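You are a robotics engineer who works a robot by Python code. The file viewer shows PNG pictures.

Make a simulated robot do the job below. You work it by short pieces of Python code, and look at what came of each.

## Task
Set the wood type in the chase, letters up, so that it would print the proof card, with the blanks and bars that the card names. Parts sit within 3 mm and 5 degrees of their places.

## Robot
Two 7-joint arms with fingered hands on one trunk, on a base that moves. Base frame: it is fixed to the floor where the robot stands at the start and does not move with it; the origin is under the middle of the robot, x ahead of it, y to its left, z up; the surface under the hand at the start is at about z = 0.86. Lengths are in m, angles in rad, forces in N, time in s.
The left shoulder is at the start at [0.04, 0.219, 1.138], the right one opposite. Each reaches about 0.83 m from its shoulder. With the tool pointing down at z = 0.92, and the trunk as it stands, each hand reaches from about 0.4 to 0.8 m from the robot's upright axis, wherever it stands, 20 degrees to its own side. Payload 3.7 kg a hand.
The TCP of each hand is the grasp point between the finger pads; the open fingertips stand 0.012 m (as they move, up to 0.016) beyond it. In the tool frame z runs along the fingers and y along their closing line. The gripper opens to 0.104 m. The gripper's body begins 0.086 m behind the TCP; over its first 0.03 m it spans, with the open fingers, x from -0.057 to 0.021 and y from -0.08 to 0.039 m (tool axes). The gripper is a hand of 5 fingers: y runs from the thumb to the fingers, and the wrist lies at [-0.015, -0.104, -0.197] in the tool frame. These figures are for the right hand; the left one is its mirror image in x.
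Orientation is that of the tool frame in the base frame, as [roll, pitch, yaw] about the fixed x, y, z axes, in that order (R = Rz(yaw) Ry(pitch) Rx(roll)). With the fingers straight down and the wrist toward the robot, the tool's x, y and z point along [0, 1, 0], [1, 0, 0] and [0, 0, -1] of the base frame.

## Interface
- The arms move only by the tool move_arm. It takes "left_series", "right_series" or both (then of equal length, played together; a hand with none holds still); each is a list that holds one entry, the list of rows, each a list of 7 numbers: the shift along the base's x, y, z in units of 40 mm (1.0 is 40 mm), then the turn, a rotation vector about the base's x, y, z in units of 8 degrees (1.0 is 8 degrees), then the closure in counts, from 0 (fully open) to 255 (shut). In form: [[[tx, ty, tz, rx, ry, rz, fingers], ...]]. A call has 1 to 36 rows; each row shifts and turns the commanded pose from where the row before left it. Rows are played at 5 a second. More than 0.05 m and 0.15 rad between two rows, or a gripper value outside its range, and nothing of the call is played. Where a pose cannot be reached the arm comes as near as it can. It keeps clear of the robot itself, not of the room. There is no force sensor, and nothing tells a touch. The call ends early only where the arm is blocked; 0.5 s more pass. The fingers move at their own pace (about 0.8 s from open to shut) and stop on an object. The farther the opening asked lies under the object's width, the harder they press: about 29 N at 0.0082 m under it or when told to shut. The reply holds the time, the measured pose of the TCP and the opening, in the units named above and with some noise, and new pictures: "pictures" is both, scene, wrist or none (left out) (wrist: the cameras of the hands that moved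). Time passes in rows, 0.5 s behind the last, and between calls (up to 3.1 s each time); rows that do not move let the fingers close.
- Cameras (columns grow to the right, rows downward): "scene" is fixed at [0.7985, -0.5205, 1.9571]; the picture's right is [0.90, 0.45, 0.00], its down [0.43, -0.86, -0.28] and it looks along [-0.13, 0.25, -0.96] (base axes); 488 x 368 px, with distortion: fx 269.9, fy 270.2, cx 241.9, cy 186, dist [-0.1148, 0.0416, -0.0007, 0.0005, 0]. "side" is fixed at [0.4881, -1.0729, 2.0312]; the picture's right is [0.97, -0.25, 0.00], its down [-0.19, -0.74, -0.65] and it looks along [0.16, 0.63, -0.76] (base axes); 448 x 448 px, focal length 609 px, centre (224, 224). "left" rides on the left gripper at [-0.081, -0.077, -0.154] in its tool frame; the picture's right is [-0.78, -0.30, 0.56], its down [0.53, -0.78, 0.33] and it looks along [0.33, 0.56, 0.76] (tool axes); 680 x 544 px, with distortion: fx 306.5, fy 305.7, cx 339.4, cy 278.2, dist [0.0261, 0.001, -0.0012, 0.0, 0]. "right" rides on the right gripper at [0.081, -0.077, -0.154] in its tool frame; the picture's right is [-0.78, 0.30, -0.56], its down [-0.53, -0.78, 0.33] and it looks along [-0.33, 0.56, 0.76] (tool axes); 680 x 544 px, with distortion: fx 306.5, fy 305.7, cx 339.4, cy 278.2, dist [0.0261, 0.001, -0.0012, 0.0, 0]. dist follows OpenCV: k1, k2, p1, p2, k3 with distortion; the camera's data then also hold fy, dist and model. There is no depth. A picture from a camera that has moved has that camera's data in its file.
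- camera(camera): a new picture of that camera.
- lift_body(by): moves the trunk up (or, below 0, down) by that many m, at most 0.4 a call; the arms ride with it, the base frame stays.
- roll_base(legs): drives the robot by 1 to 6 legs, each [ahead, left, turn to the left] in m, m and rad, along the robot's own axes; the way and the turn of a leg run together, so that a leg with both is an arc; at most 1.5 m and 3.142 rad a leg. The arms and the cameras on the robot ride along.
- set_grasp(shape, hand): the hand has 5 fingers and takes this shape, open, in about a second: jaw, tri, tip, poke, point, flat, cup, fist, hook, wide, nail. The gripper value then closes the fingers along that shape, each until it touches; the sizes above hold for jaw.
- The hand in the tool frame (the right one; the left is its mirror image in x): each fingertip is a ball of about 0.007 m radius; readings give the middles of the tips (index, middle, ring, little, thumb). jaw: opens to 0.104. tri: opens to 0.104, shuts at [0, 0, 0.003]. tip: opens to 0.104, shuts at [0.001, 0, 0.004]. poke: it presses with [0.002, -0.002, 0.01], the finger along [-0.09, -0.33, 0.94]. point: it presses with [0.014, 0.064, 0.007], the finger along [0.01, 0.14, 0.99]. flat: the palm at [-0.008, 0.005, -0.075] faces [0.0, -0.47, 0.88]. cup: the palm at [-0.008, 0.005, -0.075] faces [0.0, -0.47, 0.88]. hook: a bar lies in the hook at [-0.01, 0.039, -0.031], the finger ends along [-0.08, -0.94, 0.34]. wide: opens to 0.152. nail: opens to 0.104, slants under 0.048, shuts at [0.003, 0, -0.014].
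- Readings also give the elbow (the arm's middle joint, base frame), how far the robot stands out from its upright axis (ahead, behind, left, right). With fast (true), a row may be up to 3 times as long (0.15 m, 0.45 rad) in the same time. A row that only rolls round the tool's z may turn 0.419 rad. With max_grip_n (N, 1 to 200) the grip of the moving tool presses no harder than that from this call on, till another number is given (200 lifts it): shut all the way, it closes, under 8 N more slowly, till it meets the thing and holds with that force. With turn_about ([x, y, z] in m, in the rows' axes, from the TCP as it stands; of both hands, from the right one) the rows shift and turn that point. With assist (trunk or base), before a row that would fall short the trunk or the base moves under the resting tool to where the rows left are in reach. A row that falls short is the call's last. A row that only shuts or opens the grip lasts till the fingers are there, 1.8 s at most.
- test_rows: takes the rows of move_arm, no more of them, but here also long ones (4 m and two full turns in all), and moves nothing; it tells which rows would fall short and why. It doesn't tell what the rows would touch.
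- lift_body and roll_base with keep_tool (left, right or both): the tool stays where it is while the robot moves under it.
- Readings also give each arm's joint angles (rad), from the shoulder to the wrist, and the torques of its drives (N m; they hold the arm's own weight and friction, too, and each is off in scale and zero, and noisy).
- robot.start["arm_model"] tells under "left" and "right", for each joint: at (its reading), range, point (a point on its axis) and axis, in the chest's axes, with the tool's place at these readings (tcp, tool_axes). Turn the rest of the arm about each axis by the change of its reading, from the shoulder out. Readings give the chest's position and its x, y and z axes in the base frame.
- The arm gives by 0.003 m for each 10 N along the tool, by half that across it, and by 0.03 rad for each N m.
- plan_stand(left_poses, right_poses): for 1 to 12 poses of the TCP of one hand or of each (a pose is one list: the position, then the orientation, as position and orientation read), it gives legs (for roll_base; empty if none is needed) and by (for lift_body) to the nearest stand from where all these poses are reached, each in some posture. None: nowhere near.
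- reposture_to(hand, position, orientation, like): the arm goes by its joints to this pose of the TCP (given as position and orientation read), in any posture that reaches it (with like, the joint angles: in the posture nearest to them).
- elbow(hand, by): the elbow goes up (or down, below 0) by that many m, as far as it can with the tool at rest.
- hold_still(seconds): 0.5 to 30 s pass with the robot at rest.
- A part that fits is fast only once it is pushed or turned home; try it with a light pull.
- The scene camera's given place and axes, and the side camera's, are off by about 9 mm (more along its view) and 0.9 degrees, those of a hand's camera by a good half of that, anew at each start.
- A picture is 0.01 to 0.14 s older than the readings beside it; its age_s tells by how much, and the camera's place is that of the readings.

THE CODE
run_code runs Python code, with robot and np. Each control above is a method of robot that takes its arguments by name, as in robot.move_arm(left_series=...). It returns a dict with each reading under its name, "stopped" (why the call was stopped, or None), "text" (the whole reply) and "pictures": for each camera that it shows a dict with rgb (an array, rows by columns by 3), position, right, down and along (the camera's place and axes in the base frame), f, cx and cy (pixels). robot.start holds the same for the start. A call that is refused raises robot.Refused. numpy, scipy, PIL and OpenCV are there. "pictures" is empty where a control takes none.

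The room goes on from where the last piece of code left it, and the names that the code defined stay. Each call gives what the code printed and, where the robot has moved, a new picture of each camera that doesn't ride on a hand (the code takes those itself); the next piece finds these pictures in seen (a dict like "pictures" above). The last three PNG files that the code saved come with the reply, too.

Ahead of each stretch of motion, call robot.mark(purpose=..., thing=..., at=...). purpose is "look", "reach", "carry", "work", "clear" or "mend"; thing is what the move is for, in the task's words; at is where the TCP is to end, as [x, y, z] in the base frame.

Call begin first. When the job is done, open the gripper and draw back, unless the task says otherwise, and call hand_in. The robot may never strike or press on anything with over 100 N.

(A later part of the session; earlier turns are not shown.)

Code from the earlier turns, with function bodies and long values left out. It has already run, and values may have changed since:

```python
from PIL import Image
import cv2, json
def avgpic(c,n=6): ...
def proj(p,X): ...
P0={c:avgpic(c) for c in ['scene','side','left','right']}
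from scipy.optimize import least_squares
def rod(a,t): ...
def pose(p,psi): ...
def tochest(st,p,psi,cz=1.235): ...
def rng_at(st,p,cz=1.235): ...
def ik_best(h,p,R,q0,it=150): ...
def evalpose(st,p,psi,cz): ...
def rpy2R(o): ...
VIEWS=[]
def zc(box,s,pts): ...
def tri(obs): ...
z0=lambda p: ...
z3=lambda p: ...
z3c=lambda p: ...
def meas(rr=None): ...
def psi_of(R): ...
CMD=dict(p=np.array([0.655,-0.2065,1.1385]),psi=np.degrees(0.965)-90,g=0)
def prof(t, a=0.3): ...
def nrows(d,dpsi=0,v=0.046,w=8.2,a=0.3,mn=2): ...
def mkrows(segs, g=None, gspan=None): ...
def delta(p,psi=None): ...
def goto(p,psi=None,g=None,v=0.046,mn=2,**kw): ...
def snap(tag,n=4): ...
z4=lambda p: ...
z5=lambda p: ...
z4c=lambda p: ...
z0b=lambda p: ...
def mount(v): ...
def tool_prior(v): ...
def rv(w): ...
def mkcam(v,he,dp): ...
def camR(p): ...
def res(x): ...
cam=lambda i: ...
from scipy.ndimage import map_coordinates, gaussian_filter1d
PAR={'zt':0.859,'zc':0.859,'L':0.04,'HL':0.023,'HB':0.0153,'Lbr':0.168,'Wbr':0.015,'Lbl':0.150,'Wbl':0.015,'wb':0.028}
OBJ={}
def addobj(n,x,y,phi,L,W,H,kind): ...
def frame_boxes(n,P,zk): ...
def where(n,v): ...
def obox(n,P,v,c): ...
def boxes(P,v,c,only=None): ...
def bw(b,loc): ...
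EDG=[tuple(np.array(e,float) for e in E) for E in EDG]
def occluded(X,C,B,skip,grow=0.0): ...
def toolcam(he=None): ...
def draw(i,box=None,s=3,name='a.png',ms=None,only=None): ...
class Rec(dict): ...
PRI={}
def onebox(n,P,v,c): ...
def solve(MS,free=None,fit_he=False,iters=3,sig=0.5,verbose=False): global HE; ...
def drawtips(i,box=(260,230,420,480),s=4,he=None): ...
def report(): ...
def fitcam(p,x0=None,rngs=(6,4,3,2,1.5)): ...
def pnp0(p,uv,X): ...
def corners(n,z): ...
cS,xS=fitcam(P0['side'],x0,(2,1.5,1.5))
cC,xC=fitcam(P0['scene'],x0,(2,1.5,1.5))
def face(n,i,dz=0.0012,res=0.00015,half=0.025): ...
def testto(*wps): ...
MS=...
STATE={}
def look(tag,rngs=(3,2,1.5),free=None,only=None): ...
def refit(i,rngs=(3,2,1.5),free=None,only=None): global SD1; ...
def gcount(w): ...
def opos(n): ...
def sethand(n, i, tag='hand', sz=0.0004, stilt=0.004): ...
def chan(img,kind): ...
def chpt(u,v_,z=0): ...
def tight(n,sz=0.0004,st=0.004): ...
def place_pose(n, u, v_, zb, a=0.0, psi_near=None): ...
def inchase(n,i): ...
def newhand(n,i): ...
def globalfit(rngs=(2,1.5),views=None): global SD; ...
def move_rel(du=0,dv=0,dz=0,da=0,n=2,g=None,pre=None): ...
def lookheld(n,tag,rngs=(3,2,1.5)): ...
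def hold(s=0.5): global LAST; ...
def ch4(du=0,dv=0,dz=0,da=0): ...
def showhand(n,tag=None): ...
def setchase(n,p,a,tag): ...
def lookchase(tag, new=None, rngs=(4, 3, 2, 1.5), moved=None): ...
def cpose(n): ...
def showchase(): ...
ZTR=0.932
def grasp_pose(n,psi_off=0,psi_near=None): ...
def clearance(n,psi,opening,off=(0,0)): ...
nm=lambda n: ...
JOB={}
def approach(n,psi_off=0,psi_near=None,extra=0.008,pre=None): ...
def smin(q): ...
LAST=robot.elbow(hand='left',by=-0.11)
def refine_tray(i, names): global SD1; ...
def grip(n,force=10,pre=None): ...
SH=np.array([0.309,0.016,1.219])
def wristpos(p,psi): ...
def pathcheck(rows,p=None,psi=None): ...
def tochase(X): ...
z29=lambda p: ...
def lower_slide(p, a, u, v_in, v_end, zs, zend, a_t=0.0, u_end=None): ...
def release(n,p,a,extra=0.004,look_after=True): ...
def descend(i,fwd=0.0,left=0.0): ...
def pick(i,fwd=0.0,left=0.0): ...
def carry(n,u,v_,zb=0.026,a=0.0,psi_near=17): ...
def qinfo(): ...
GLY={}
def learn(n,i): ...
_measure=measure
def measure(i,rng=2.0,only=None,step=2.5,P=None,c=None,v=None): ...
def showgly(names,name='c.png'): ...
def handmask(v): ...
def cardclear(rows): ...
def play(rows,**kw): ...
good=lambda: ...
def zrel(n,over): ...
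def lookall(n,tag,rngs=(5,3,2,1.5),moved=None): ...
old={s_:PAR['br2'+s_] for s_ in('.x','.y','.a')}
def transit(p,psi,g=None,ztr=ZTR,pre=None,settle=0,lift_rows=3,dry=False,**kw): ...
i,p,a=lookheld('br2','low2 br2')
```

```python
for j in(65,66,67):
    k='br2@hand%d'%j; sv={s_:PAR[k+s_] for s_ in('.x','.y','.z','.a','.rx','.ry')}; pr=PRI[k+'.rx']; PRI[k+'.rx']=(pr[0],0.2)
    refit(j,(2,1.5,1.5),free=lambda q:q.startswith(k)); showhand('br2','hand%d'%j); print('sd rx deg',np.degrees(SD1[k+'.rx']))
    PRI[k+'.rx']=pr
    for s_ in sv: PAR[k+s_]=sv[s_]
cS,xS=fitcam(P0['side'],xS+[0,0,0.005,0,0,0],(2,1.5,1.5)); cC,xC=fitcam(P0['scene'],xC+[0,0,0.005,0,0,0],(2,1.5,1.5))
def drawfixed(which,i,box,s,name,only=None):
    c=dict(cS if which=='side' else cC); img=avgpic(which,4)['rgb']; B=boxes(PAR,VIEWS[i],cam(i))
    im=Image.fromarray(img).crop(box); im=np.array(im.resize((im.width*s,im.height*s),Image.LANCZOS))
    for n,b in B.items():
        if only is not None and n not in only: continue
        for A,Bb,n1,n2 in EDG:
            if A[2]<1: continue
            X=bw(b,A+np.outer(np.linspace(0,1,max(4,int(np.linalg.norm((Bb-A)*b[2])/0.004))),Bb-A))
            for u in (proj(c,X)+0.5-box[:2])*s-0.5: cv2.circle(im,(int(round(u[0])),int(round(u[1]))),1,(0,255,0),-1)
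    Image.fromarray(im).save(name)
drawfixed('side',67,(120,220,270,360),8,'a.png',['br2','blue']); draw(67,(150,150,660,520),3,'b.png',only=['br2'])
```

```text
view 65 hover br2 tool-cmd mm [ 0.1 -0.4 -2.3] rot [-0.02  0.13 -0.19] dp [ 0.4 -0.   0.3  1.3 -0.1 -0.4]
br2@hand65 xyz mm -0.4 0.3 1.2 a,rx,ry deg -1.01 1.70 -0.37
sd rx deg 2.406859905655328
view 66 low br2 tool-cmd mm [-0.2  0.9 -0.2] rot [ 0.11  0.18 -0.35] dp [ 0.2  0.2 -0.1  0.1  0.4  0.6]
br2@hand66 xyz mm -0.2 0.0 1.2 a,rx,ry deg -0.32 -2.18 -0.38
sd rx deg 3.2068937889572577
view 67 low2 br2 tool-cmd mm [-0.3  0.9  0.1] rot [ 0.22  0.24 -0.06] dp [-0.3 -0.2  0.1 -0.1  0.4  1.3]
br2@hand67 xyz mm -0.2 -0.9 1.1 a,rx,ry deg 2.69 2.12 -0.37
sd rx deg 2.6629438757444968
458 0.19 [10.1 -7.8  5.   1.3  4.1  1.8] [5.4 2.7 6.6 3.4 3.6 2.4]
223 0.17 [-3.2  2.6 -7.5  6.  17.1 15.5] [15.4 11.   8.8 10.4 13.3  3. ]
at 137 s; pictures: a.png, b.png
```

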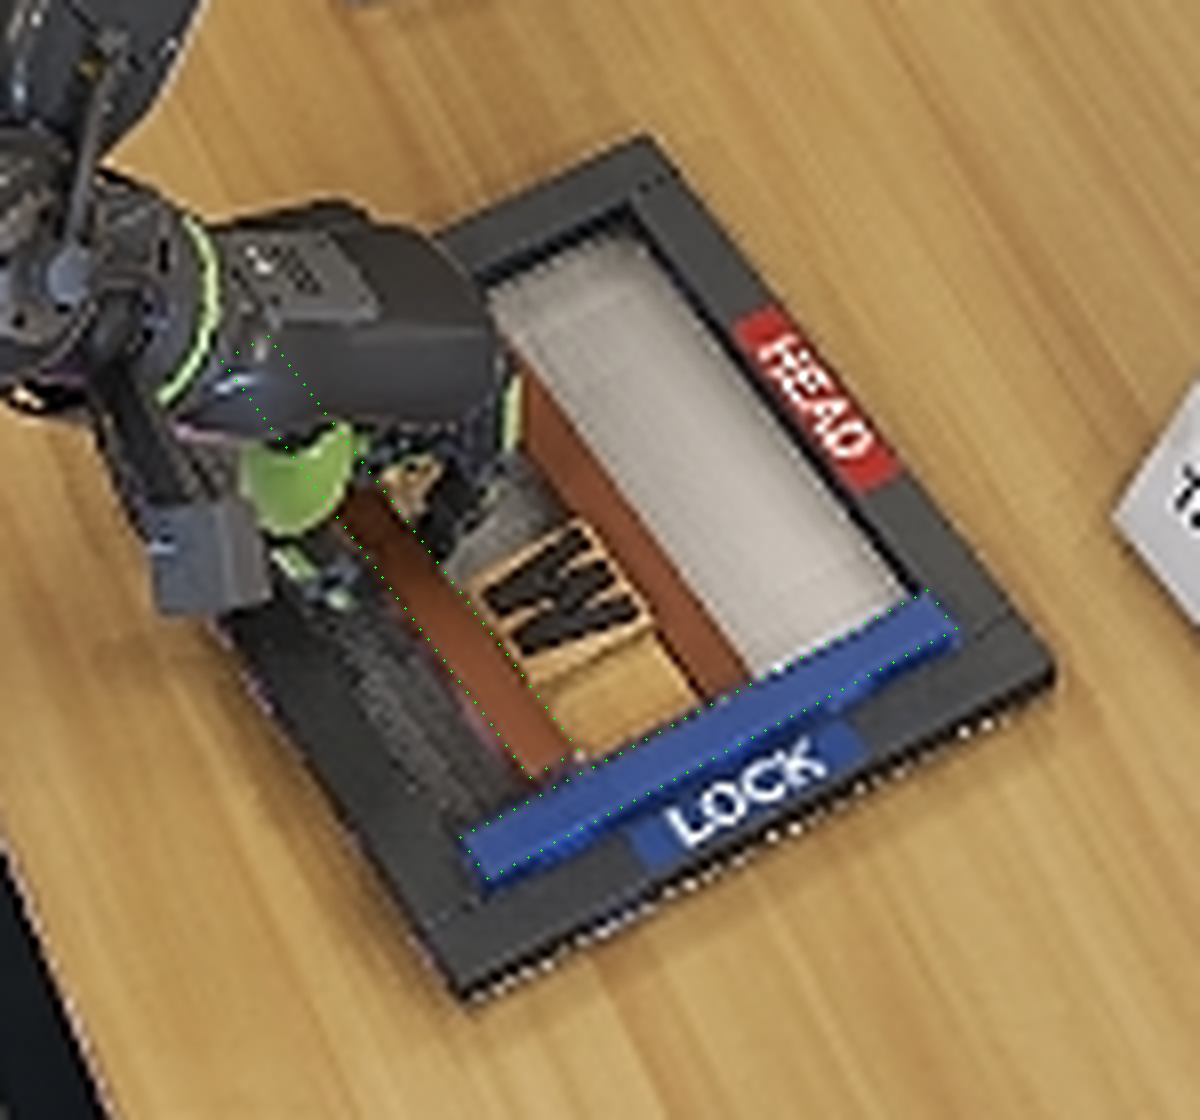

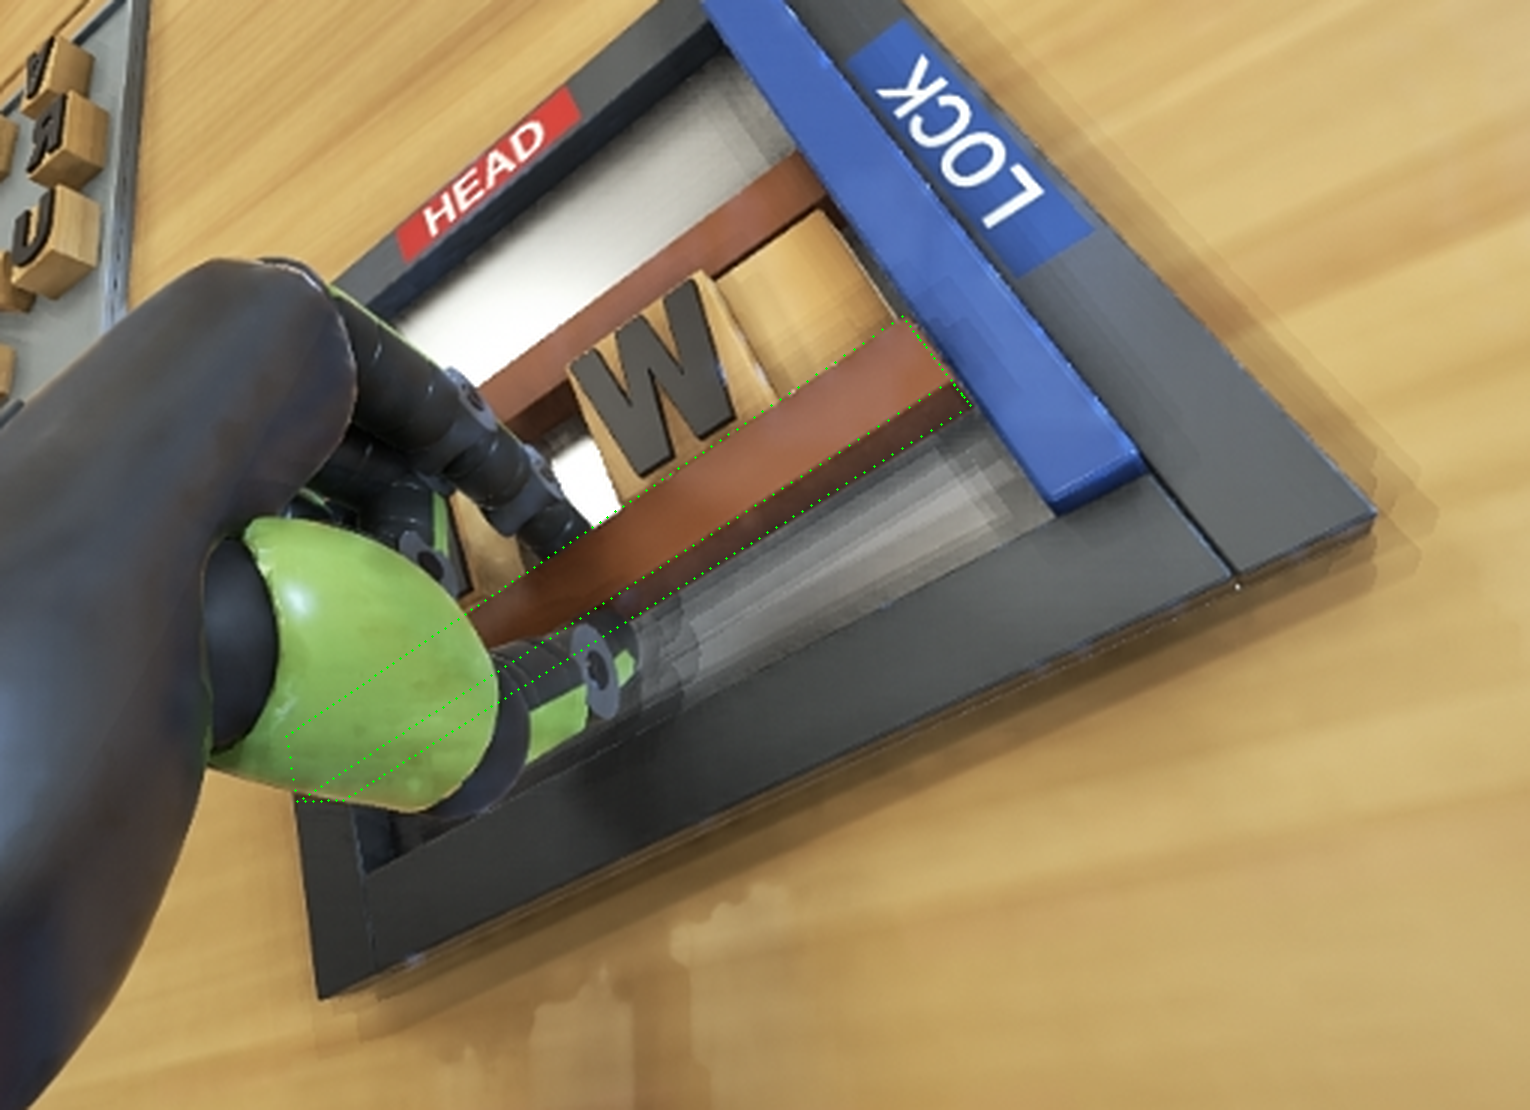

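```python
refit(67,(1.5,),free=lambda q:q.startswith('br2@hand67')); p,a=inchase('br2',67)
play(mkrows([(ch4(-0.0012,-0.0002,0,-1.8),0,2),(ch4(dz=0.001-p[2]),1,5),(ch4(0.002),4,2)]))
i,p,a=lookheld('br2','down br2'); draw(i,(280,150,660,500),3,'b.png',MS[i]); print(LAST['left_fingertips'])
```

```text
view 67 low2 br2 tool-cmd mm [-0.3  0.9  0.1] rot [ 0.22  0.24 -0.06] dp [-0.3 -0.2  0.1 -0.1  0.4  1.3]
br2 in chase u,v,z mm [-48.    8.4  13.8] yaw 2.23 tilt u,v [-0.2 -0.4]
t 138.4 cmd [ 0.568  -0.2986  0.8784] 16.4 err mm [-0.8  1.7  0.8] rot [-0.19  0.04  0.01] w 0.0104
view 68 down br2 tool-cmd mm [-0.4  1.8  0.7] rot [-0.13  0.07  0.11] dp [ 0.3 -0.2  0.5  0.1  0.5  0.6]
br2@hand68 xyz mm -0.4 0.3 1.1 a,rx,ry deg 0.64 0.10 -0.36
br2 in chase u,v,z mm [-47.    9.2   1.5] yaw -0.6 tilt u,v [-0.3  0. ]
[[-0.0011, 0.0113, 0.0042], [0.0079, -0.0024, -0.0587], [0.0253, -0.005, -0.0647], [0.0366, -0.0065, -0.0707], [0.0006, -0.0132, 0.0027]]
at 138 s; pictures: scene, side, b.png
```

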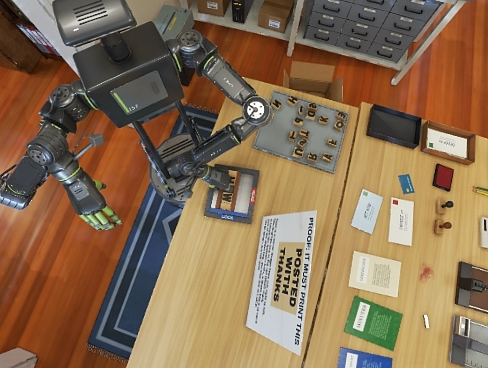

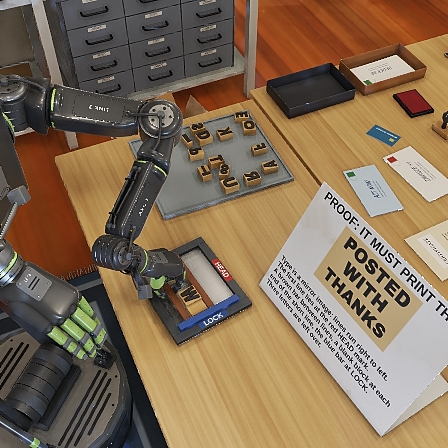

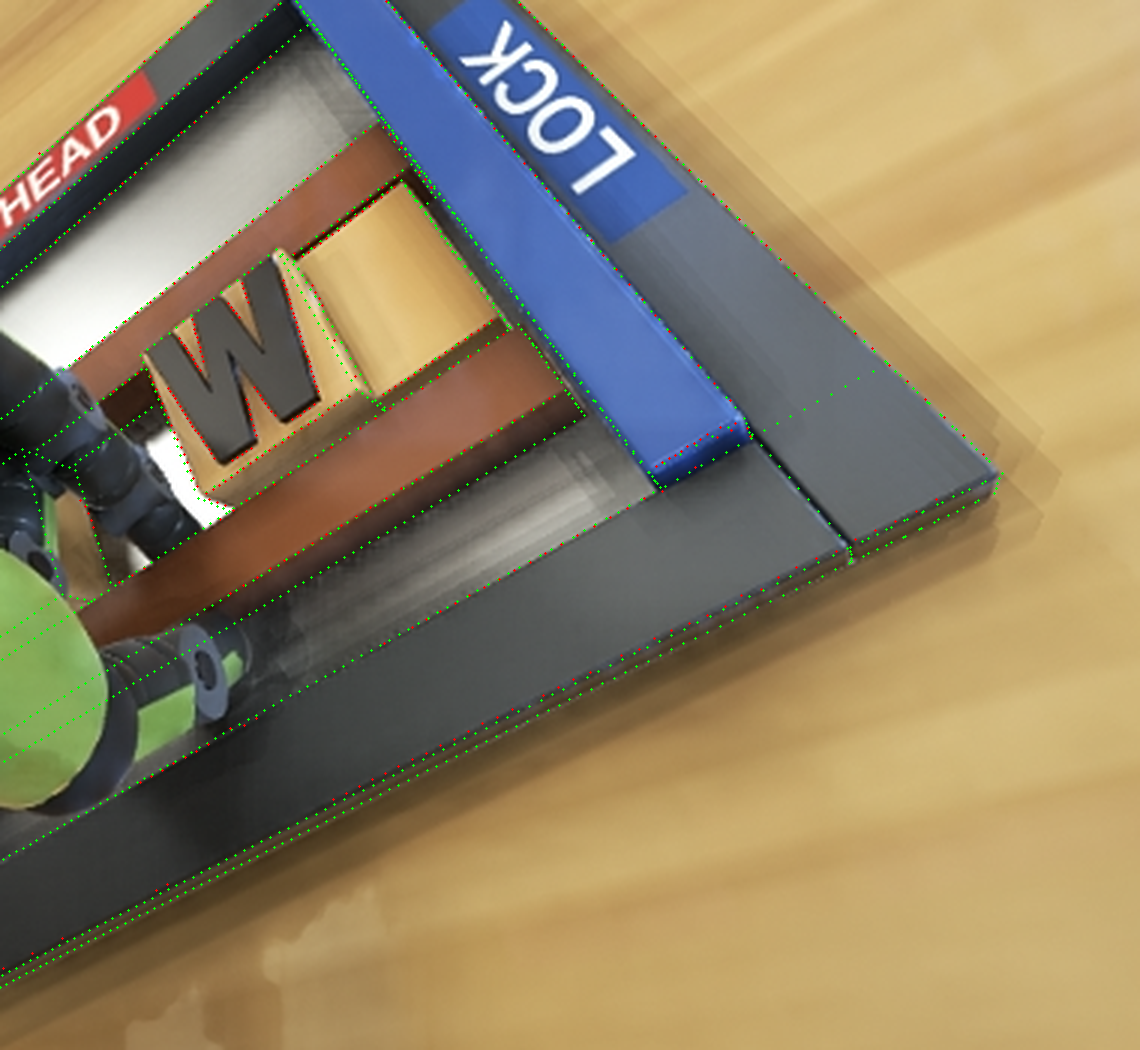

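```python
def release(n,p,a,extra=0.004,moved=()):
    robot.mark(purpose='clear',thing=nm(n),at=list(map(float,CMD['p'])))
    play([[0,0,0,0,0,0,gcount(JOB['w']+extra)]]); setchase(n,p,a,'c0')
    i=lookchase('rel '+n,moved=[n,*moved]); showchase(); return i
i=release('br2',p,a,extra=0.003); draw(i,(280,150,660,500),2,'a.png',MS[i])
DEPTH=0.003
i=approach('I'); qinfo(); refine_tray(i,['I']); learn('I',i); showgly(['I']); draw(i,(250,100,680,544),2,'b.png',MS[i])
```

```text
t 139.7 cmd [ 0.568  -0.2986  0.8784] 16.4 err mm [-0.8  2.2  1. ] rot [-0.19  0.04  0.01] w 0.0165
view 69 rel br2 tool-cmd mm [-0.2  2.3  0.9] rot [-0.09  0.06  0.14] dp [ 0.5 -0.1  0.4  0.5  0.5  0.9]
  blue u -0.4 v -85.8 a -90.0  sd 0.00 0.00 0.0
  b2   u -15.8 v 79.6 a 0.0  sd 0.00 0.00 0.0
  b1   u -16.0 v -60.0 a 0.3  sd 0.00 0.00 0.0
  H1   u -16.1 v 49.6 a 0.0  sd 0.00 0.00 0.0
  W    u -15.1 v -25.3 a 0.3  sd 0.00 0.00 0.0
  br1  u 13.3 v 7.5 a 0.1  sd 0.00 0.00 0.0
  br2  u -46.8 v 9.2 a -0.7  sd 0.22 5.00 0.2
finger clearance (index, thumb): ['P 8.8', 'H2 16.6']
rows 19 bulge 0.01 wrist dist 0.259 0.491
t 144.6 cmd [0.7102 0.1918 0.908 ] -73.9 err mm [-0.9  0.3 -0.9] rot [ 0.18  0.11 -0.03] w 0.0467
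view 70 hover I tool-cmd mm [-0.7 -0.  -1. ] rot [0.27 0.19 0.04] dp [ 0.4  0.8 -0.3  0.8  1.1  1.4]
[1.813, 1.902, -2.103, 1.41, 2.208, -1.072, -1.421] 0.086 [0.4177, 0.3169, 1.1899]
view 70 hover I tool-cmd mm [-0.7 -0.  -1. ] rot [0.27 0.19 0.05] dp [ 0.4  0.8 -0.3  0.8  1.1  1.4]
I bbox u -17.09 18.29 v -5.79 6.68 W/2 7.94
at 145 s; pictures: scene, side, a.png, c.png, b.png
```

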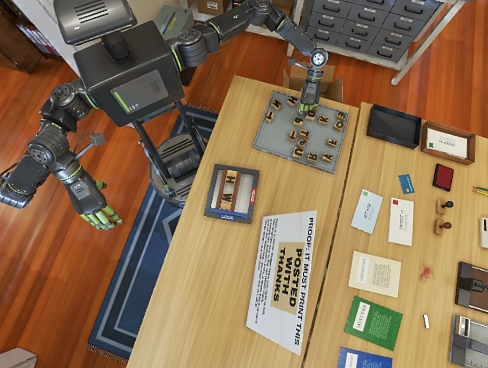

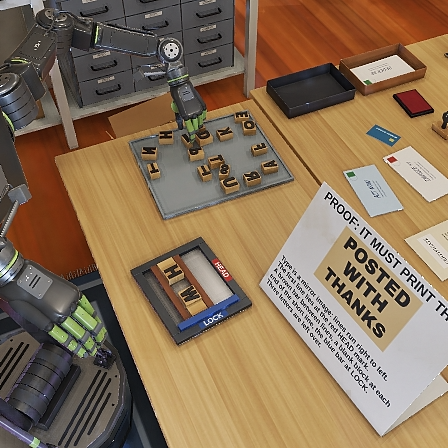

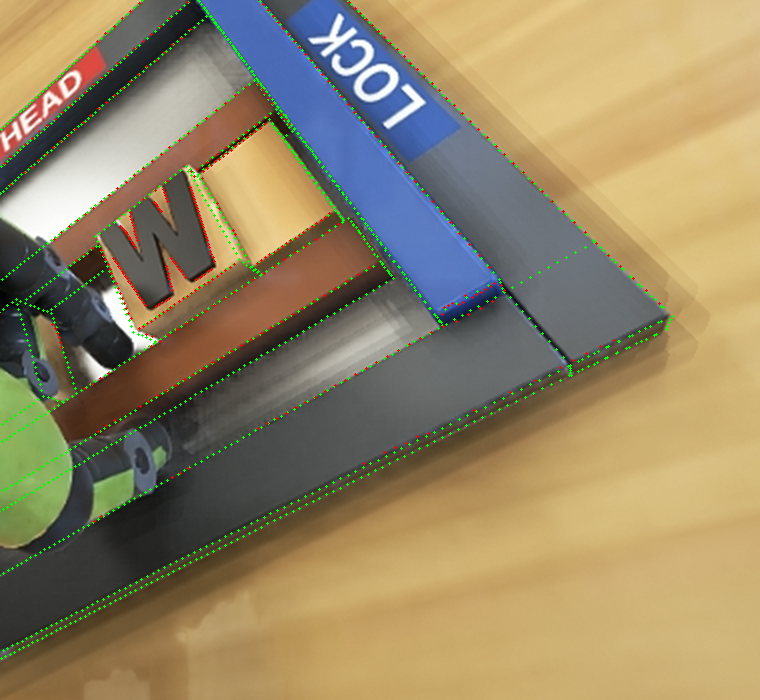

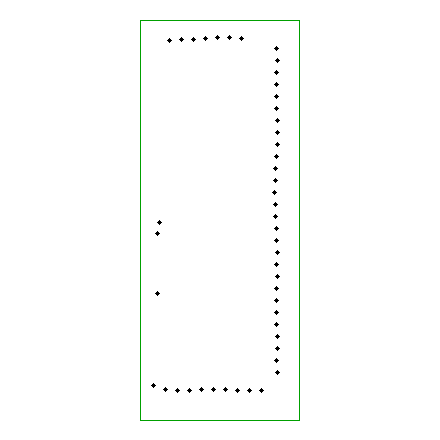

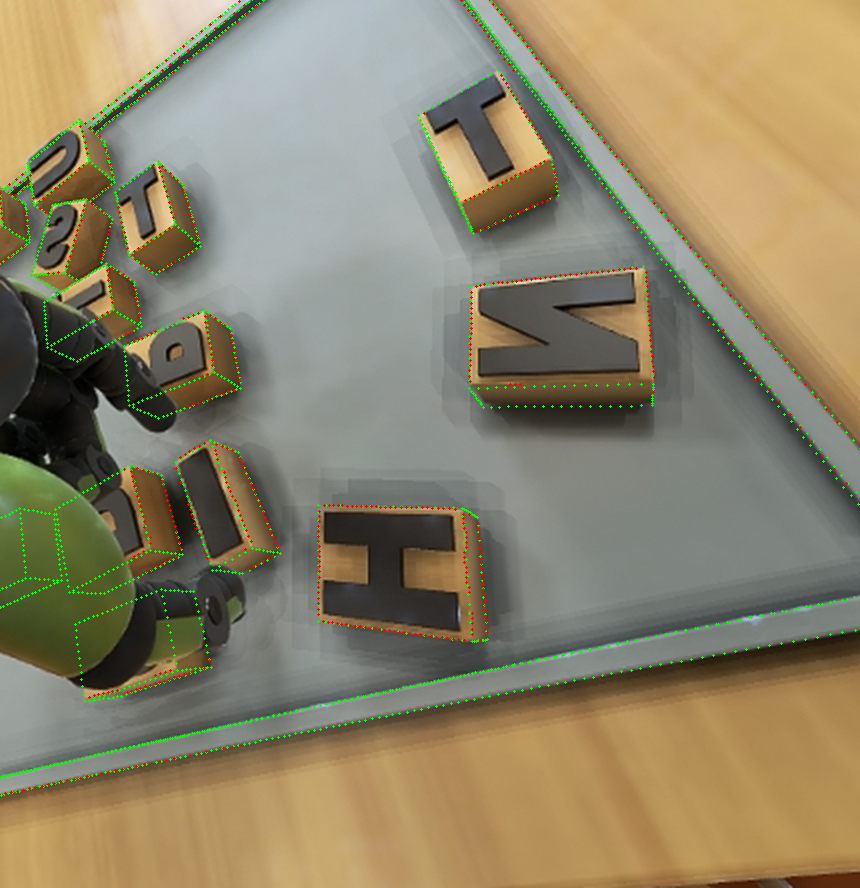

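```python
globalfit(rngs=(2,1.5),views=[j for j in good() if j not in(58,62)])
def bestview(n):
    best=None
    for j in good():
        v=VIEWS[j]
        if where(n,v)!='tray': continue
        c=cam(j); b=obox(n,PAR,v,c); X=bw(b,np.array([[a_,b_,1] for a_ in(-.5,0,.5) for b_ in(-.5,0,.5)]))
        if ((X-c['position'])@c['along']).min()<0.05: continue
        uv=proj(c,X)
        if uv.min()<4 or uv[:,0].max()>675 or uv[:,1].max()>539 or handmask(v)[uv[:,1].astype(int),uv[:,0].astype(int)].any(): continue
        d=c['position']-X[4]; sc=np.hypot(d[0],d[1])/d[2]+3*np.linalg.norm(d)
        if best is None or sc<best[0]: best=(sc,j,np.hypot(d[0],d[1])/d[2])
    return best
LET=[n for n in OBJ if OBJ[n]['H']=='HL' and n not in 'FRU']
GH=0.0018
for n in LET:
    bv=bestview(n); print(n,bv and (bv[1],round(bv[2],2)),end=' | ')
    if bv:
        g=learn(n,bv[1]); print('u %.2f %.2f v %.2f %.2f'%(g[:,0].min()*1e3,g[:,0].max()*1e3,g[:,1].min()*1e3,g[:,1].max()*1e3))
# relief calibration from oblique views
rowsA=[];rhs=[]
for n in('I','D','S1','N','H2','K','P'):
    for j in good():
        v=VIEWS[j]
        if where(n,v)!='tray' or j not in MS: continue
        v2=dict(v); st=dict(v.get('state',{})); k=n+'@ctmp'; q=rod(np.array([0,0,1.]),PAR['ch.a']).T@(np.r_[PAR[n+'.x'],PAR[n+'.y'],0]-chpt(0,0))
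        c=cam(j); b=obox(n,PAR,v,c); Cl=b[1].T@(c['position']-b[0])
        if np.linalg.norm(Cl)>0.24: continue
        _where=where; where=lambda m,vv: 'tray'
        try:
            g0=GLY[n]; L,W,H=b[2]; w=(Cl[:2]-g0[:,:2])/(Cl[2]-H); sl=(g0[:,2:]*w).sum(1); top=sl<0
            X=bw(b,np.c_[g0[:,0]/L,g0[:,1]/W,1+top*GH/H]); uv=proj(c,X); M=handmask(v)
            ok=(uv.min(1)>5)&(uv[:,0]<674)&(uv[:,1]<538)&(np.abs(g0[:,0]-top*w[:,0]*GH)<L/2-0.0012)&(np.abs(g0[:,1]-top*w[:,1]*GH)<W/2-0.0012)
            ok[ok]&=M[uv[ok,1].astype(int),uv[ok,0].astype(int)]==0
            if ok.sum()<10: continue
            ts=np.arange(-0.0012,0.00121,0.0001); f=v['rgb'].astype(np.float32); chn=f[...,0]-0.5*f[...,2]
            S=proj(c,X[ok][:,None]+ts[None,:,None]*(np.c_[g0[ok,2:],np.zeros(ok.sum())]@b[1].T)[:,None])
            G=gaussian_filter1d(map_coordinates(chn,[S[...,1],S[...,0]],order=1),2,axis=1,order=1); jj=G.argmax(1); gd=(jj>1)&(jj<len(ts)-2)&(G.max(1)>1.5)
            for s_,t_,o_ in zip(sl[ok][gd],top[ok][gd],ts[jj][gd]): rowsA.append([1,-s_*(not t_),-s_*t_]); rhs.append(o_)
        finally: where=_where
A_=np.array(rowsA);r_=np.array(rhs); s=least_squares(lambda x:A_@x-r_,np.zeros(3),loss='cauchy',f_scale=0.0002,x_scale=0.001); print(len(r_),'grow, base dz, top dz (mm)',s.x*1000,np.median(np.abs(s.fun))*1000)
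```

```text
n 51440 med|r| 0.175
n 50841 med|r| 0.171
HE [ -6.8   2.7  -5.1  -3.2   8.3 -14.1] [0.1 0.1 0.2 0.3 0.2 0.3]
zt=866.61(0.24) zc=864.60(0.24) L=39.84(0.02) HL=19.83(0.04) HB=14.20(0.05) Lbr=169.49(0.28) Wbr=15.42(0.03) Lbl=151.01(0.08) Wbl=15.18(0.03) wb=27.88(0.06) wE=23.32(0.23) wO=34.71(0.09) wF=22.93(0.08) wA=27.70(0.06) wH=32.20(0.07) wK=28.97(0.08) wW=39.52(0.07) wR=30.78(0.07) wS=24.82(0.04) wD=33.03(0.04) wT=25.68(0.05) wU=33.84(0.07) wI=15.88(0.03) wP=26.83(0.06) wN=30.35(0.17) ch.x=614.66(0.12) ch.y=-291.02(0.12) ch.a=309.70(0.37) ch.L=153.07(0.07) ch.W=186.96(0.09) ch.t=19.84(0.02) ch.H=11.18(0.08) tr.x=755.10(0.12) tr.y=112.34(0.12) tr.a=139.78(0.39) tr.L=358.49(0.15) tr.W=298.43(0.14) tr.t=5.62(0.02) tr.H=4.20(0.05) Hbl=19.27(0.09)
E (45, np.float64(1.09)) | u -18.86 17.03 v -9.51 10.65
O (45, np.float64(0.82)) | u -17.49 17.23 v -15.53 15.19
A (45, np.float64(0.29)) | u -17.47 17.91 v -11.50 11.70
H1 (1, np.float64(1.13)) | u -17.17 18.99 v -14.05 14.31
K (8, np.float64(0.43)) | u -17.67 17.80 v -12.72 11.85
W (39, np.float64(0.86)) | u -17.77 17.58 v -17.61 17.15
S1 (40, np.float64(0.34)) | u -17.27 17.79 v -10.16 10.88
D (6, np.float64(0.16)) | u -17.81 17.53 v -14.96 14.71
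T1 (8, np.float64(0.59)) | u -17.51 17.76 v -10.50 12.75
S2 (8, np.float64(0.83)) | u -17.57 17.66 v -10.36 10.02
I (39, np.float64(0.12)) | u -17.94 17.40 v -6.25 6.11
P (6, np.float64(0.44)) | u -17.67 17.94 v -12.57 11.62
T2 (51, np.float64(0.63)) | u -17.92 17.43 v -10.89 11.06
H2 (70, np.float64(0.31)) | u -17.37 17.89 v -14.23 14.18
N (70, np.float64(0.4)) | u -17.54 17.60 v -13.47 13.87
T3 (70, np.float64(0.79)) | u -17.67 18.28 v -11.50 10.87
2664 grow, base dz, top dz (mm) [-0.02559614  0.55775416  0.06518369] 0.10449275307166946
at 145 s; pictures: none, as the robot has not moved
```

```python
GB=0.0005; GH=0.00135
_learn=learn
def learn(n,i):
    PAR['HL']+=GB
    try: g=_learn(n,i)
    finally: PAR['HL']-=GB
    return g
_measure2=measure
def measure(i,rng=2.0,only=None,step=2.5,P=None,c=None,v=None):
    if v is not None: return _measure(i,rng,only,step,P,c,v)
    out=_measure(i,rng,only,step,P)
    v=VIEWS[i]; c=cam(i); M=handmask(v); B=boxes(PAR,v,c); C=c['position']; ts=np.arange(-rng-2,rng+2.01,0.25)
    if 'g' not in v['ch_']: f=v['rgb'].astype(np.float32); v['ch_']['g']=f[...,0]-0.5*f[...,2]
    for n,g in GLY.items():
        if n not in B or where(n,v)=='tray' or (only is not None and n not in only): continue
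        b=B[n]; L,W,H=b[2]; Cl=b[1].T@(C-b[0])
        if np.linalg.norm(Cl)>0.33: continue
        w=(Cl[:2]-g[:,:2])/(Cl[2]-H); top=(g[:,2:]*w).sum(1)<0
        loc=np.c_[g[:,0]/L,g[:,1]/W,1+(GB+top*GH)/H]; X=bw(b,loc)
        if ((X-C)@c['along']).min()<0.03: continue
        app=g[:,:2]-top[:,None]*w*(GH+GB); mar=0.9*np.linalg.norm(Cl)/306
        edge=(np.abs(app[:,0])>L/2-mar)|(np.abs(app[:,1])>W/2-mar)
        uv=proj(c,X); tg=proj(c,X+np.c_[-g[:,3],g[:,2],0*g[:,0]]@b[1].T*0.001)-uv; tg/=np.linalg.norm(tg,axis=1,keepdims=True)
        nr=np.c_[-tg[:,1],tg[:,0]]; nr*=np.sign(((proj(c,X+np.c_[g[:,2:],0*g[:,0]]@b[1].T*0.001)-uv)*nr).sum(1))[:,None]
        ok=~edge&(uv[:,0]>5)&(uv[:,0]<674)&(uv[:,1]>5)&(uv[:,1]<538)
        ok[ok]&=M[uv[ok,1].round().astype(int),uv[ok,0].round().astype(int)]==0
        ok&=~occluded(X+[0,0,0.0002],C,B,n,0.0002)
        if not ok.any(): continue
        loc,uv,nr,tg=loc[ok],uv[ok],nr[ok],tg[ok]
        S=uv[:,None,None,:]+ts[None,:,None,None]*nr[:,None,None,:]+np.array([-.7,0,.7])[None,None,:,None]*tg[:,None,None,:]
        G=gaussian_filter1d(map_coordinates(v['ch_']['g'],[S[...,1],S[...,0]],order=1,mode='nearest').mean(2),2.0,axis=1,order=1)*4
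        pk=(G[:,1:-1]>=G[:,:-2])&(G[:,1:-1]>G[:,2:])&(np.abs(ts[1:-1])<=rng); sc=np.where(pk,(G*np.exp(-0.5*(ts/(rng*0.9))**2))[:,1:-1],-1)
        j=sc.argmax(1)+1; ar=np.arange(len(j)); gd=(sc.max(1)>0)&(G[ar,j]>10)
        den=G[ar,j-1]-2*G[ar,j]+G[ar,j+1]; off=ts[j]+0.125*(G[ar,j-1]-G[ar,j+1])/np.where(np.abs(den)<1e-6,-1e-6,den)
        new=(loc[gd],(uv+off[:,None]*nr)[gd],np.c_[nr,np.ones(len(nr)),np.full(len(nr),2)][gd])
        if gd.any(): out[n]=tuple(np.vstack([a_,b_]) for a_,b_ in zip(out[n],new)) if n in out else new
    return out
def centre_u(g):
    hi=np.median(g[(g[:,2]>0.9)&(g[:,0]>0.0155),0]); lo=np.median(g[(g[:,2]<-0.9)&(g[:,0]<-0.0155),0]); g[:,0]-=(hi+lo)/2; return round((hi+lo)*500,2)
for n,j in dict(O=45,A=45,K=5,W=45,S1=5,D=6,I=39,P=6,T2=51,H2=70,N=70).items(): print(n,centre_u(learn(n,j)),end='; ')
GLY['H1']=GLY['H2']; GLY['S2']=GLY['S1']; GLY['T1']=GLY['T3']=GLY['T2']; GLY.pop('E')
showgly(['I','T2','S1','D','P'])
refit(70,(1.5,))
i=pick(70); draw(i,(260,230,460,450),4,'a.png',MS[i])
i,p,a=carry('I',-0.0165,0.0085,zb=0.027); draw(i,(250,100,680,544),3,'b.png',MS[i])
```

```text
O -0.12; A 0.25; K -0.0; W 0.39; S1 0.12; D -0.15; I -0.21; P 0.1; T2 -0.25; H2 0.18; N 0.09; I bbox u -17.72 17.62 v -6.21 6.11 W/2 7.94
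T2 bbox u -17.68 17.78 v -11.19 10.96 W/2 12.84
S1 bbox u -17.70 17.54 v -10.26 10.86 W/2 12.41
D bbox u -17.68 17.68 v -15.04 14.69 W/2 16.51
P bbox u -17.77 17.84 v -12.57 11.84 W/2 13.42
view 70 hover I tool-cmd mm [-0.9 -0.1 -1. ] rot [0.26 0.18 0.03] dp [ 0.3  0.7 -0.2  0.6  0.9  1.2]
view 70 hover I tool-cmd mm [-0.9 -0.1 -1. ] rot [0.26 0.18 0.03] dp [ 0.3  0.7 -0.2  0.6  0.9  1.2]
t 145.8 cmd [0.7107 0.192  0.8899] -73.9 err mm [-1.4  0.1 -0.3] rot [0.18 0.11 0.08] w 0.0467
view 71 at I tool-cmd mm [-1.8  0.2 -0.4] rot [0.27 0.2  0.11] dp [ 0.9  0.1 -0.8  0.2  1.   0. ]
off target mm (fwd,left,up) [-0.6 -1.   0.1]
t 146.7 cmd [0.7107 0.192  0.8899] -73.9 err mm [-1.4  0.1 -0.3] rot [0.18 0.11 0.08] w 0.0378
[-0.0007, 0.0257, 0.0031] [-0.0001, -0.025, 0.0024]
view 72 grip I tool-cmd mm [-1.7  0.2 -0.4] rot [0.27 0.21 0.06] dp [ 0.9  0.1 -0.8  0.1  1.  -0.5]
I@hand72 xyz mm 0.1 1.0 -3.1 a,rx,ry deg -0.06 0.13 -0.32
view 72 grip I tool-cmd mm [-1.7  0.2 -0.4] rot [0.27 0.21 0.06] dp [ 0.9  0.1 -0.8  0.2  1.  -0.5]
I@hand72 xyz mm 0.5 1.1 -3.1 a,rx,ry deg 0.59 0.11 -0.32
rows 19 bulge 0.0 wrist dist 0.264 0.494
t 151.6 cmd [ 0.5961 -0.2892  0.9145] 17.6 err mm [-1.7  1.1  1.9] rot [-0.19  0.04 -0.14] w 0.0356
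[1.529, 0.44, -1.892, 1.925, 0.995, -1.765, 2.452] 0.149 [0.6148, -0.055, 1.1974]
view 73 hover I tool-cmd mm [-1.3  1.7  1.9] rot [-0.19  0.01 -0.19] dp [ 0.   0.5 -0.3  0.2 -0.2 -0.1]
I@hand73 xyz mm -0.0 0.9 -3.1 a,rx,ry deg -0.30 0.13 -0.32
I in chase u,v,z mm [-17.8  10.2  28.9] yaw -0.67 tilt u,v [-0.3  0.1]
at 152 s; pictures: scene, side, a.png, b.png
```

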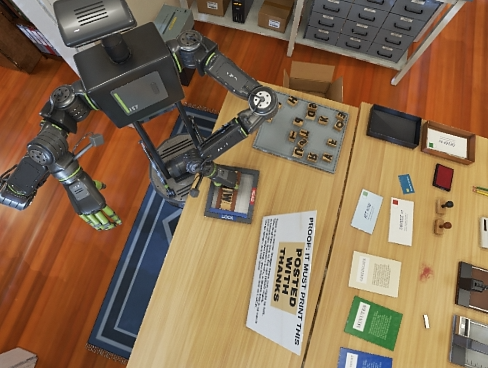

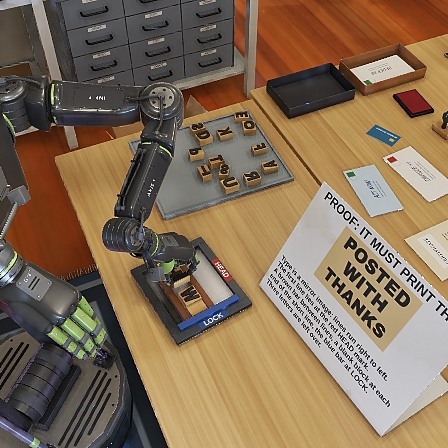

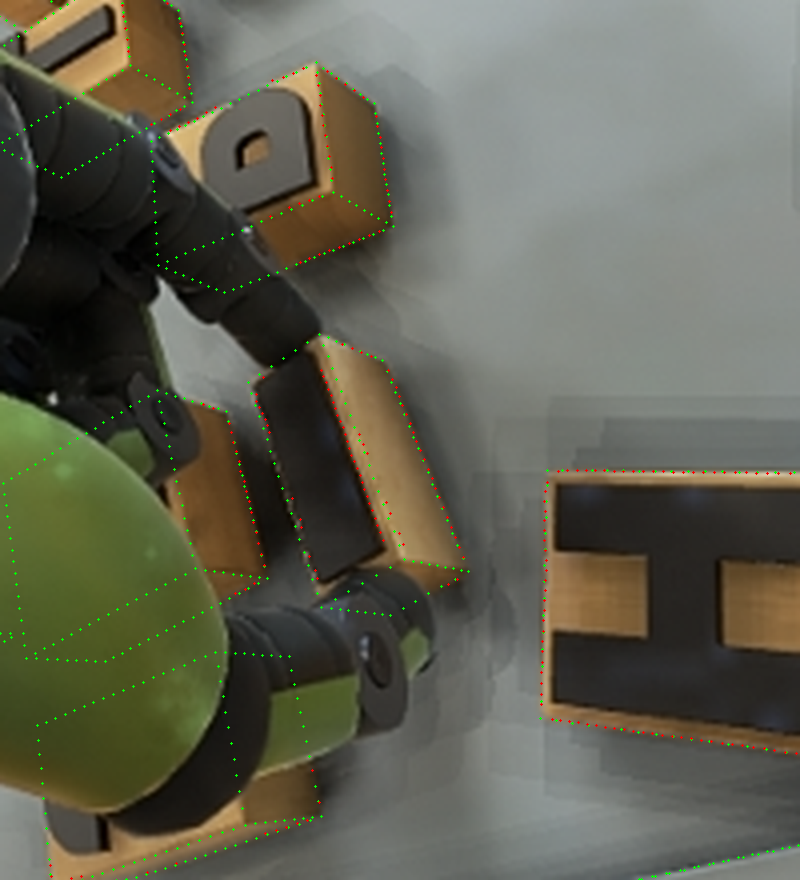

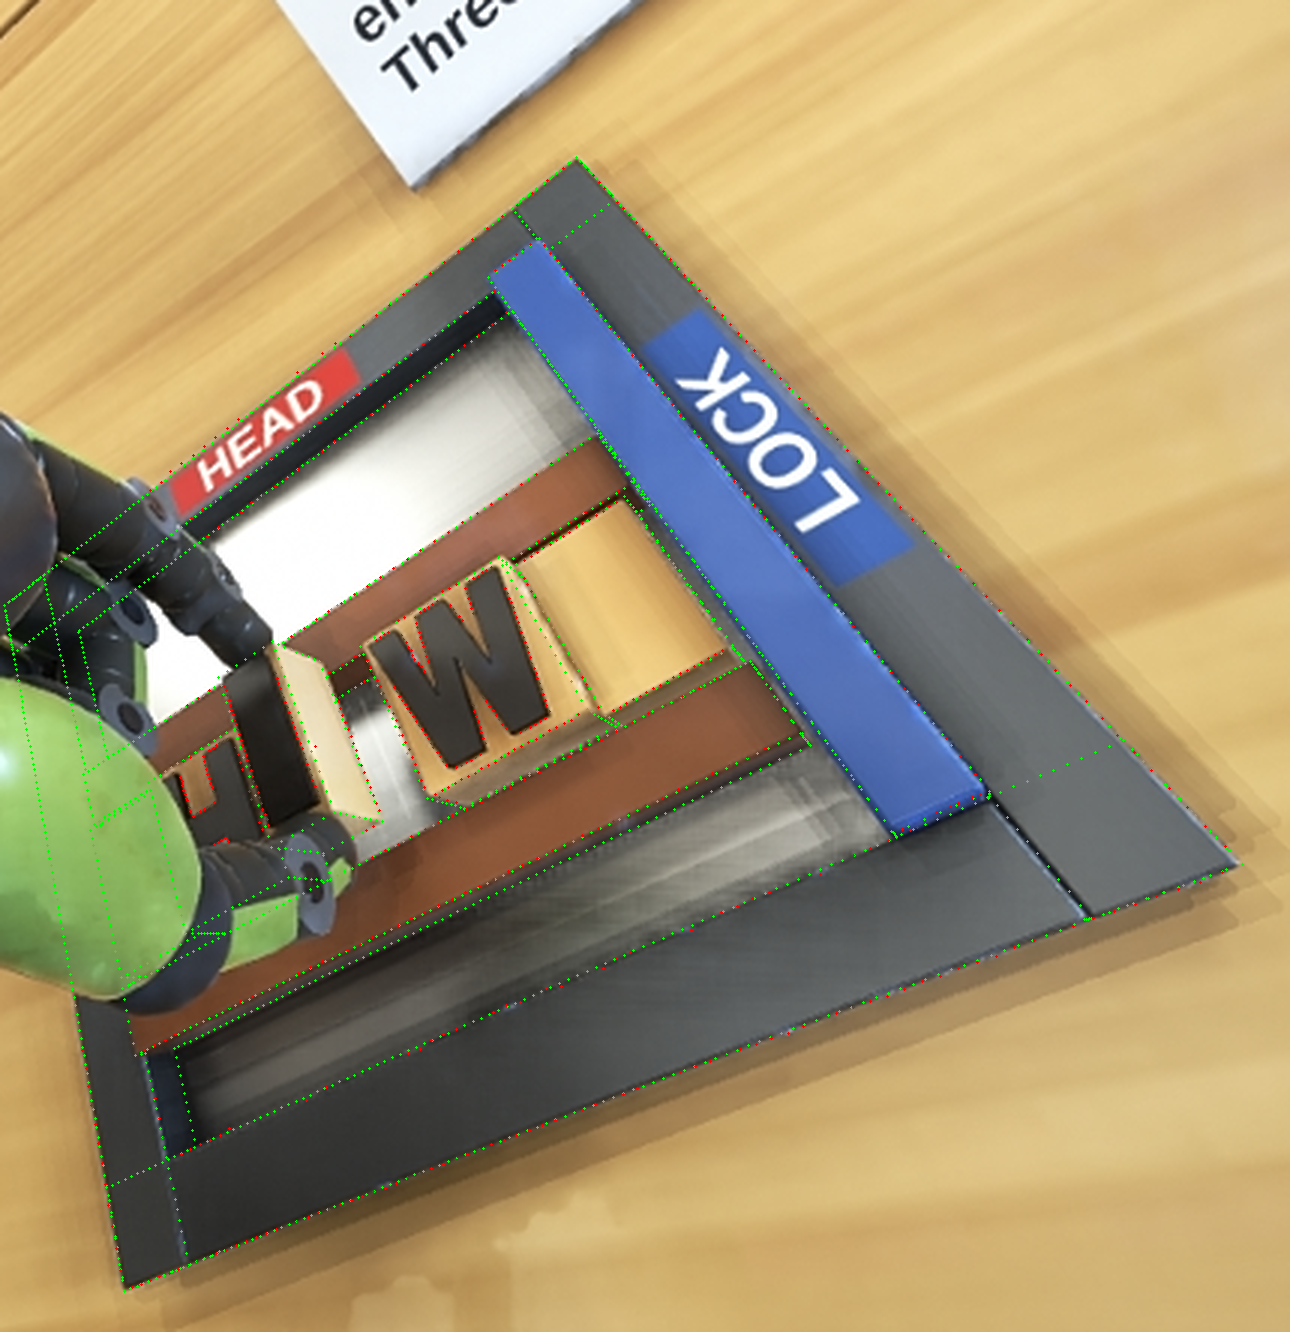

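```python
EP=np.array([-0.0005,0.0007,0.0003])
def eff(i,p):
    e=(VIEWS[i]['err'][:3]-EP)*[0.5,0.5,0.75]; return p-rod(np.array([0,0,1.]),PAR['ch.a']).T@e
zr=zrel('I',PAR['HB']); print(zr,eff(i,p))
lower_slide(eff(i,p),a,-0.0163,0.008,-0.0021,zr+0.0007,zr)
for n,v_ in(('W',-0.0293),('b1',-0.0635)): setchase(n,(cpose(n)[0],v_),0,'c0')
i,p,a=lookall('I','down I',moved=['W','b1']); draw(i,(280,150,660,500),3,'b.png',MS[i])
```

```text
0.005314114424999794 [-0.01751069  0.00961638  0.02771013]
t 153.8 cmd [ 0.6009 -0.3     0.8921] 18.2 err mm [-0.1  0.8  0.1] rot [-0.03  0.09 -0.35] w 0.0356
view 74 down I tool-cmd mm [-0.1  0.8  0.5] rot [-0.02  0.07 -0.32] dp [-0.1  0.4  0.1  0.7  0.5  1.1]
I@hand74 xyz mm 0.0 1.7 -3.0 a,rx,ry deg -0.78 0.16 -0.32
  blue u -1.0 v -85.7 a -90.0  sd 0.00 0.00 0.0
  b2   u -15.8 v 79.6 a 0.0  sd 0.00 0.00 0.0
  b1   u -16.3 v -63.5 a 0.7  sd 0.14 5.00 1.0
  H1   u -15.8 v 49.8 a -0.2  sd 0.00 0.00 0.0
  W    u -15.5 v -29.1 a 0.4  sd 0.12 0.10 0.4
  br1  u 12.9 v 7.2 a 0.0  sd 0.00 0.00 0.0
  br2  u -47.0 v 9.2 a -0.7  sd 0.00 0.00 0.0
I in chase u,v,z mm [-15.6  -1.9   5.2] yaw -0.62 tilt u,v [-0.3 -0.2]
at 154 s; pictures: scene, side, b.png
```

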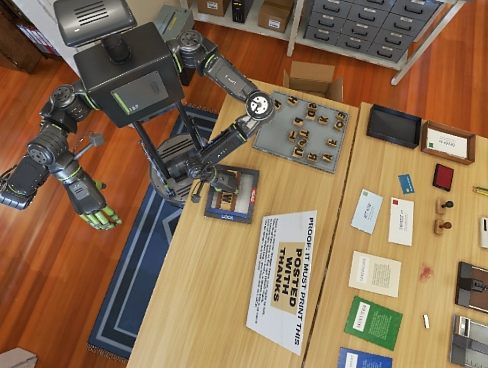

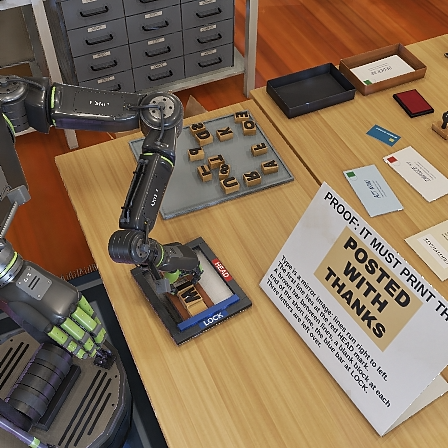

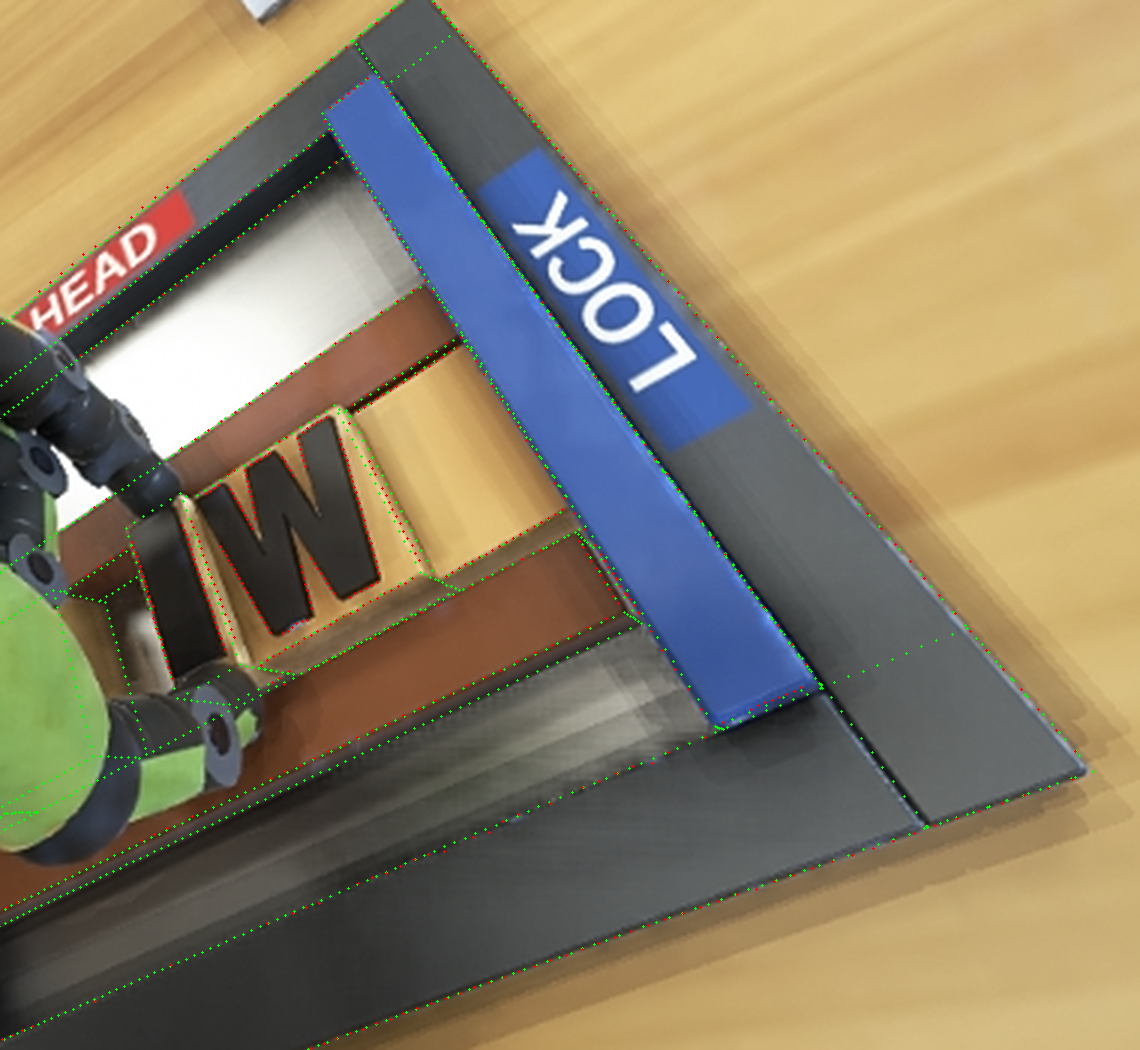

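```python
i=release('I',p,a,moved=['W']); draw(i,(280,230,500,450),4,'a.png',MS[i])
uI,vI,aI=cpose('I'); left=cpose('H1')[1]-PAR['wH']/2; right=vI+PAR['wI']/2+0.02*abs(np.radians(aI)); print('slot',left,right,left-right-PAR['wT'])
assert abs(aI)<4 and left-right-PAR['wT']>0.0008
i=approach('T2'); qinfo()
i=pick(i)
i,p,a=carry('T2',-0.0165,(left+right)/2,zb=0.027); draw(i,(250,100,680,544),3,'b.png',MS[i])
```

```text
t 155.1 cmd [ 0.6009 -0.3     0.8921] 18.2 err mm [ 0.  -0.1  0.4] rot [-0.14  0.05 -0.35] w 0.0436
view 75 rel I tool-cmd mm [-0.  -0.4  0.7] rot [-0.05  0.07 -0.37] dp [-0.1  0.3 -0.1  0.8  0.  -0.5]
  blue u -1.0 v -85.7 a -90.0  sd 0.00 0.00 0.0
  b2   u -15.8 v 79.6 a 0.0  sd 0.00 0.00 0.0
  b1   u -16.3 v -63.5 a 0.7  sd 0.00 0.00 0.0
  H1   u -15.8 v 49.8 a -0.2  sd 0.00 0.00 0.0
  W    u -15.6 v -29.0 a 0.5  sd 0.11 0.10 0.3
  br1  u 12.9 v 7.2 a 0.0  sd 0.00 0.00 0.0
  br2  u -47.0 v 9.2 a -0.7  sd 0.00 0.00 0.0
  I    u -15.0 v 0.7 a 0.4  sd 0.19 0.13 0.7
slot 0.03373708490068482 0.00876759997074963 -0.0007097425832799861
Traceback (most recent call last):
  File "code75", line 4, in <module>
    assert abs(aI)<4 and left-right-PAR['wT']>0.0008
           ^^^^^^^^^^^^^^^^^^^^^^^^^^^^^^^^^^^^^^^^^
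AssertionError
at 155 s; pictures: scene, side, a.png
```

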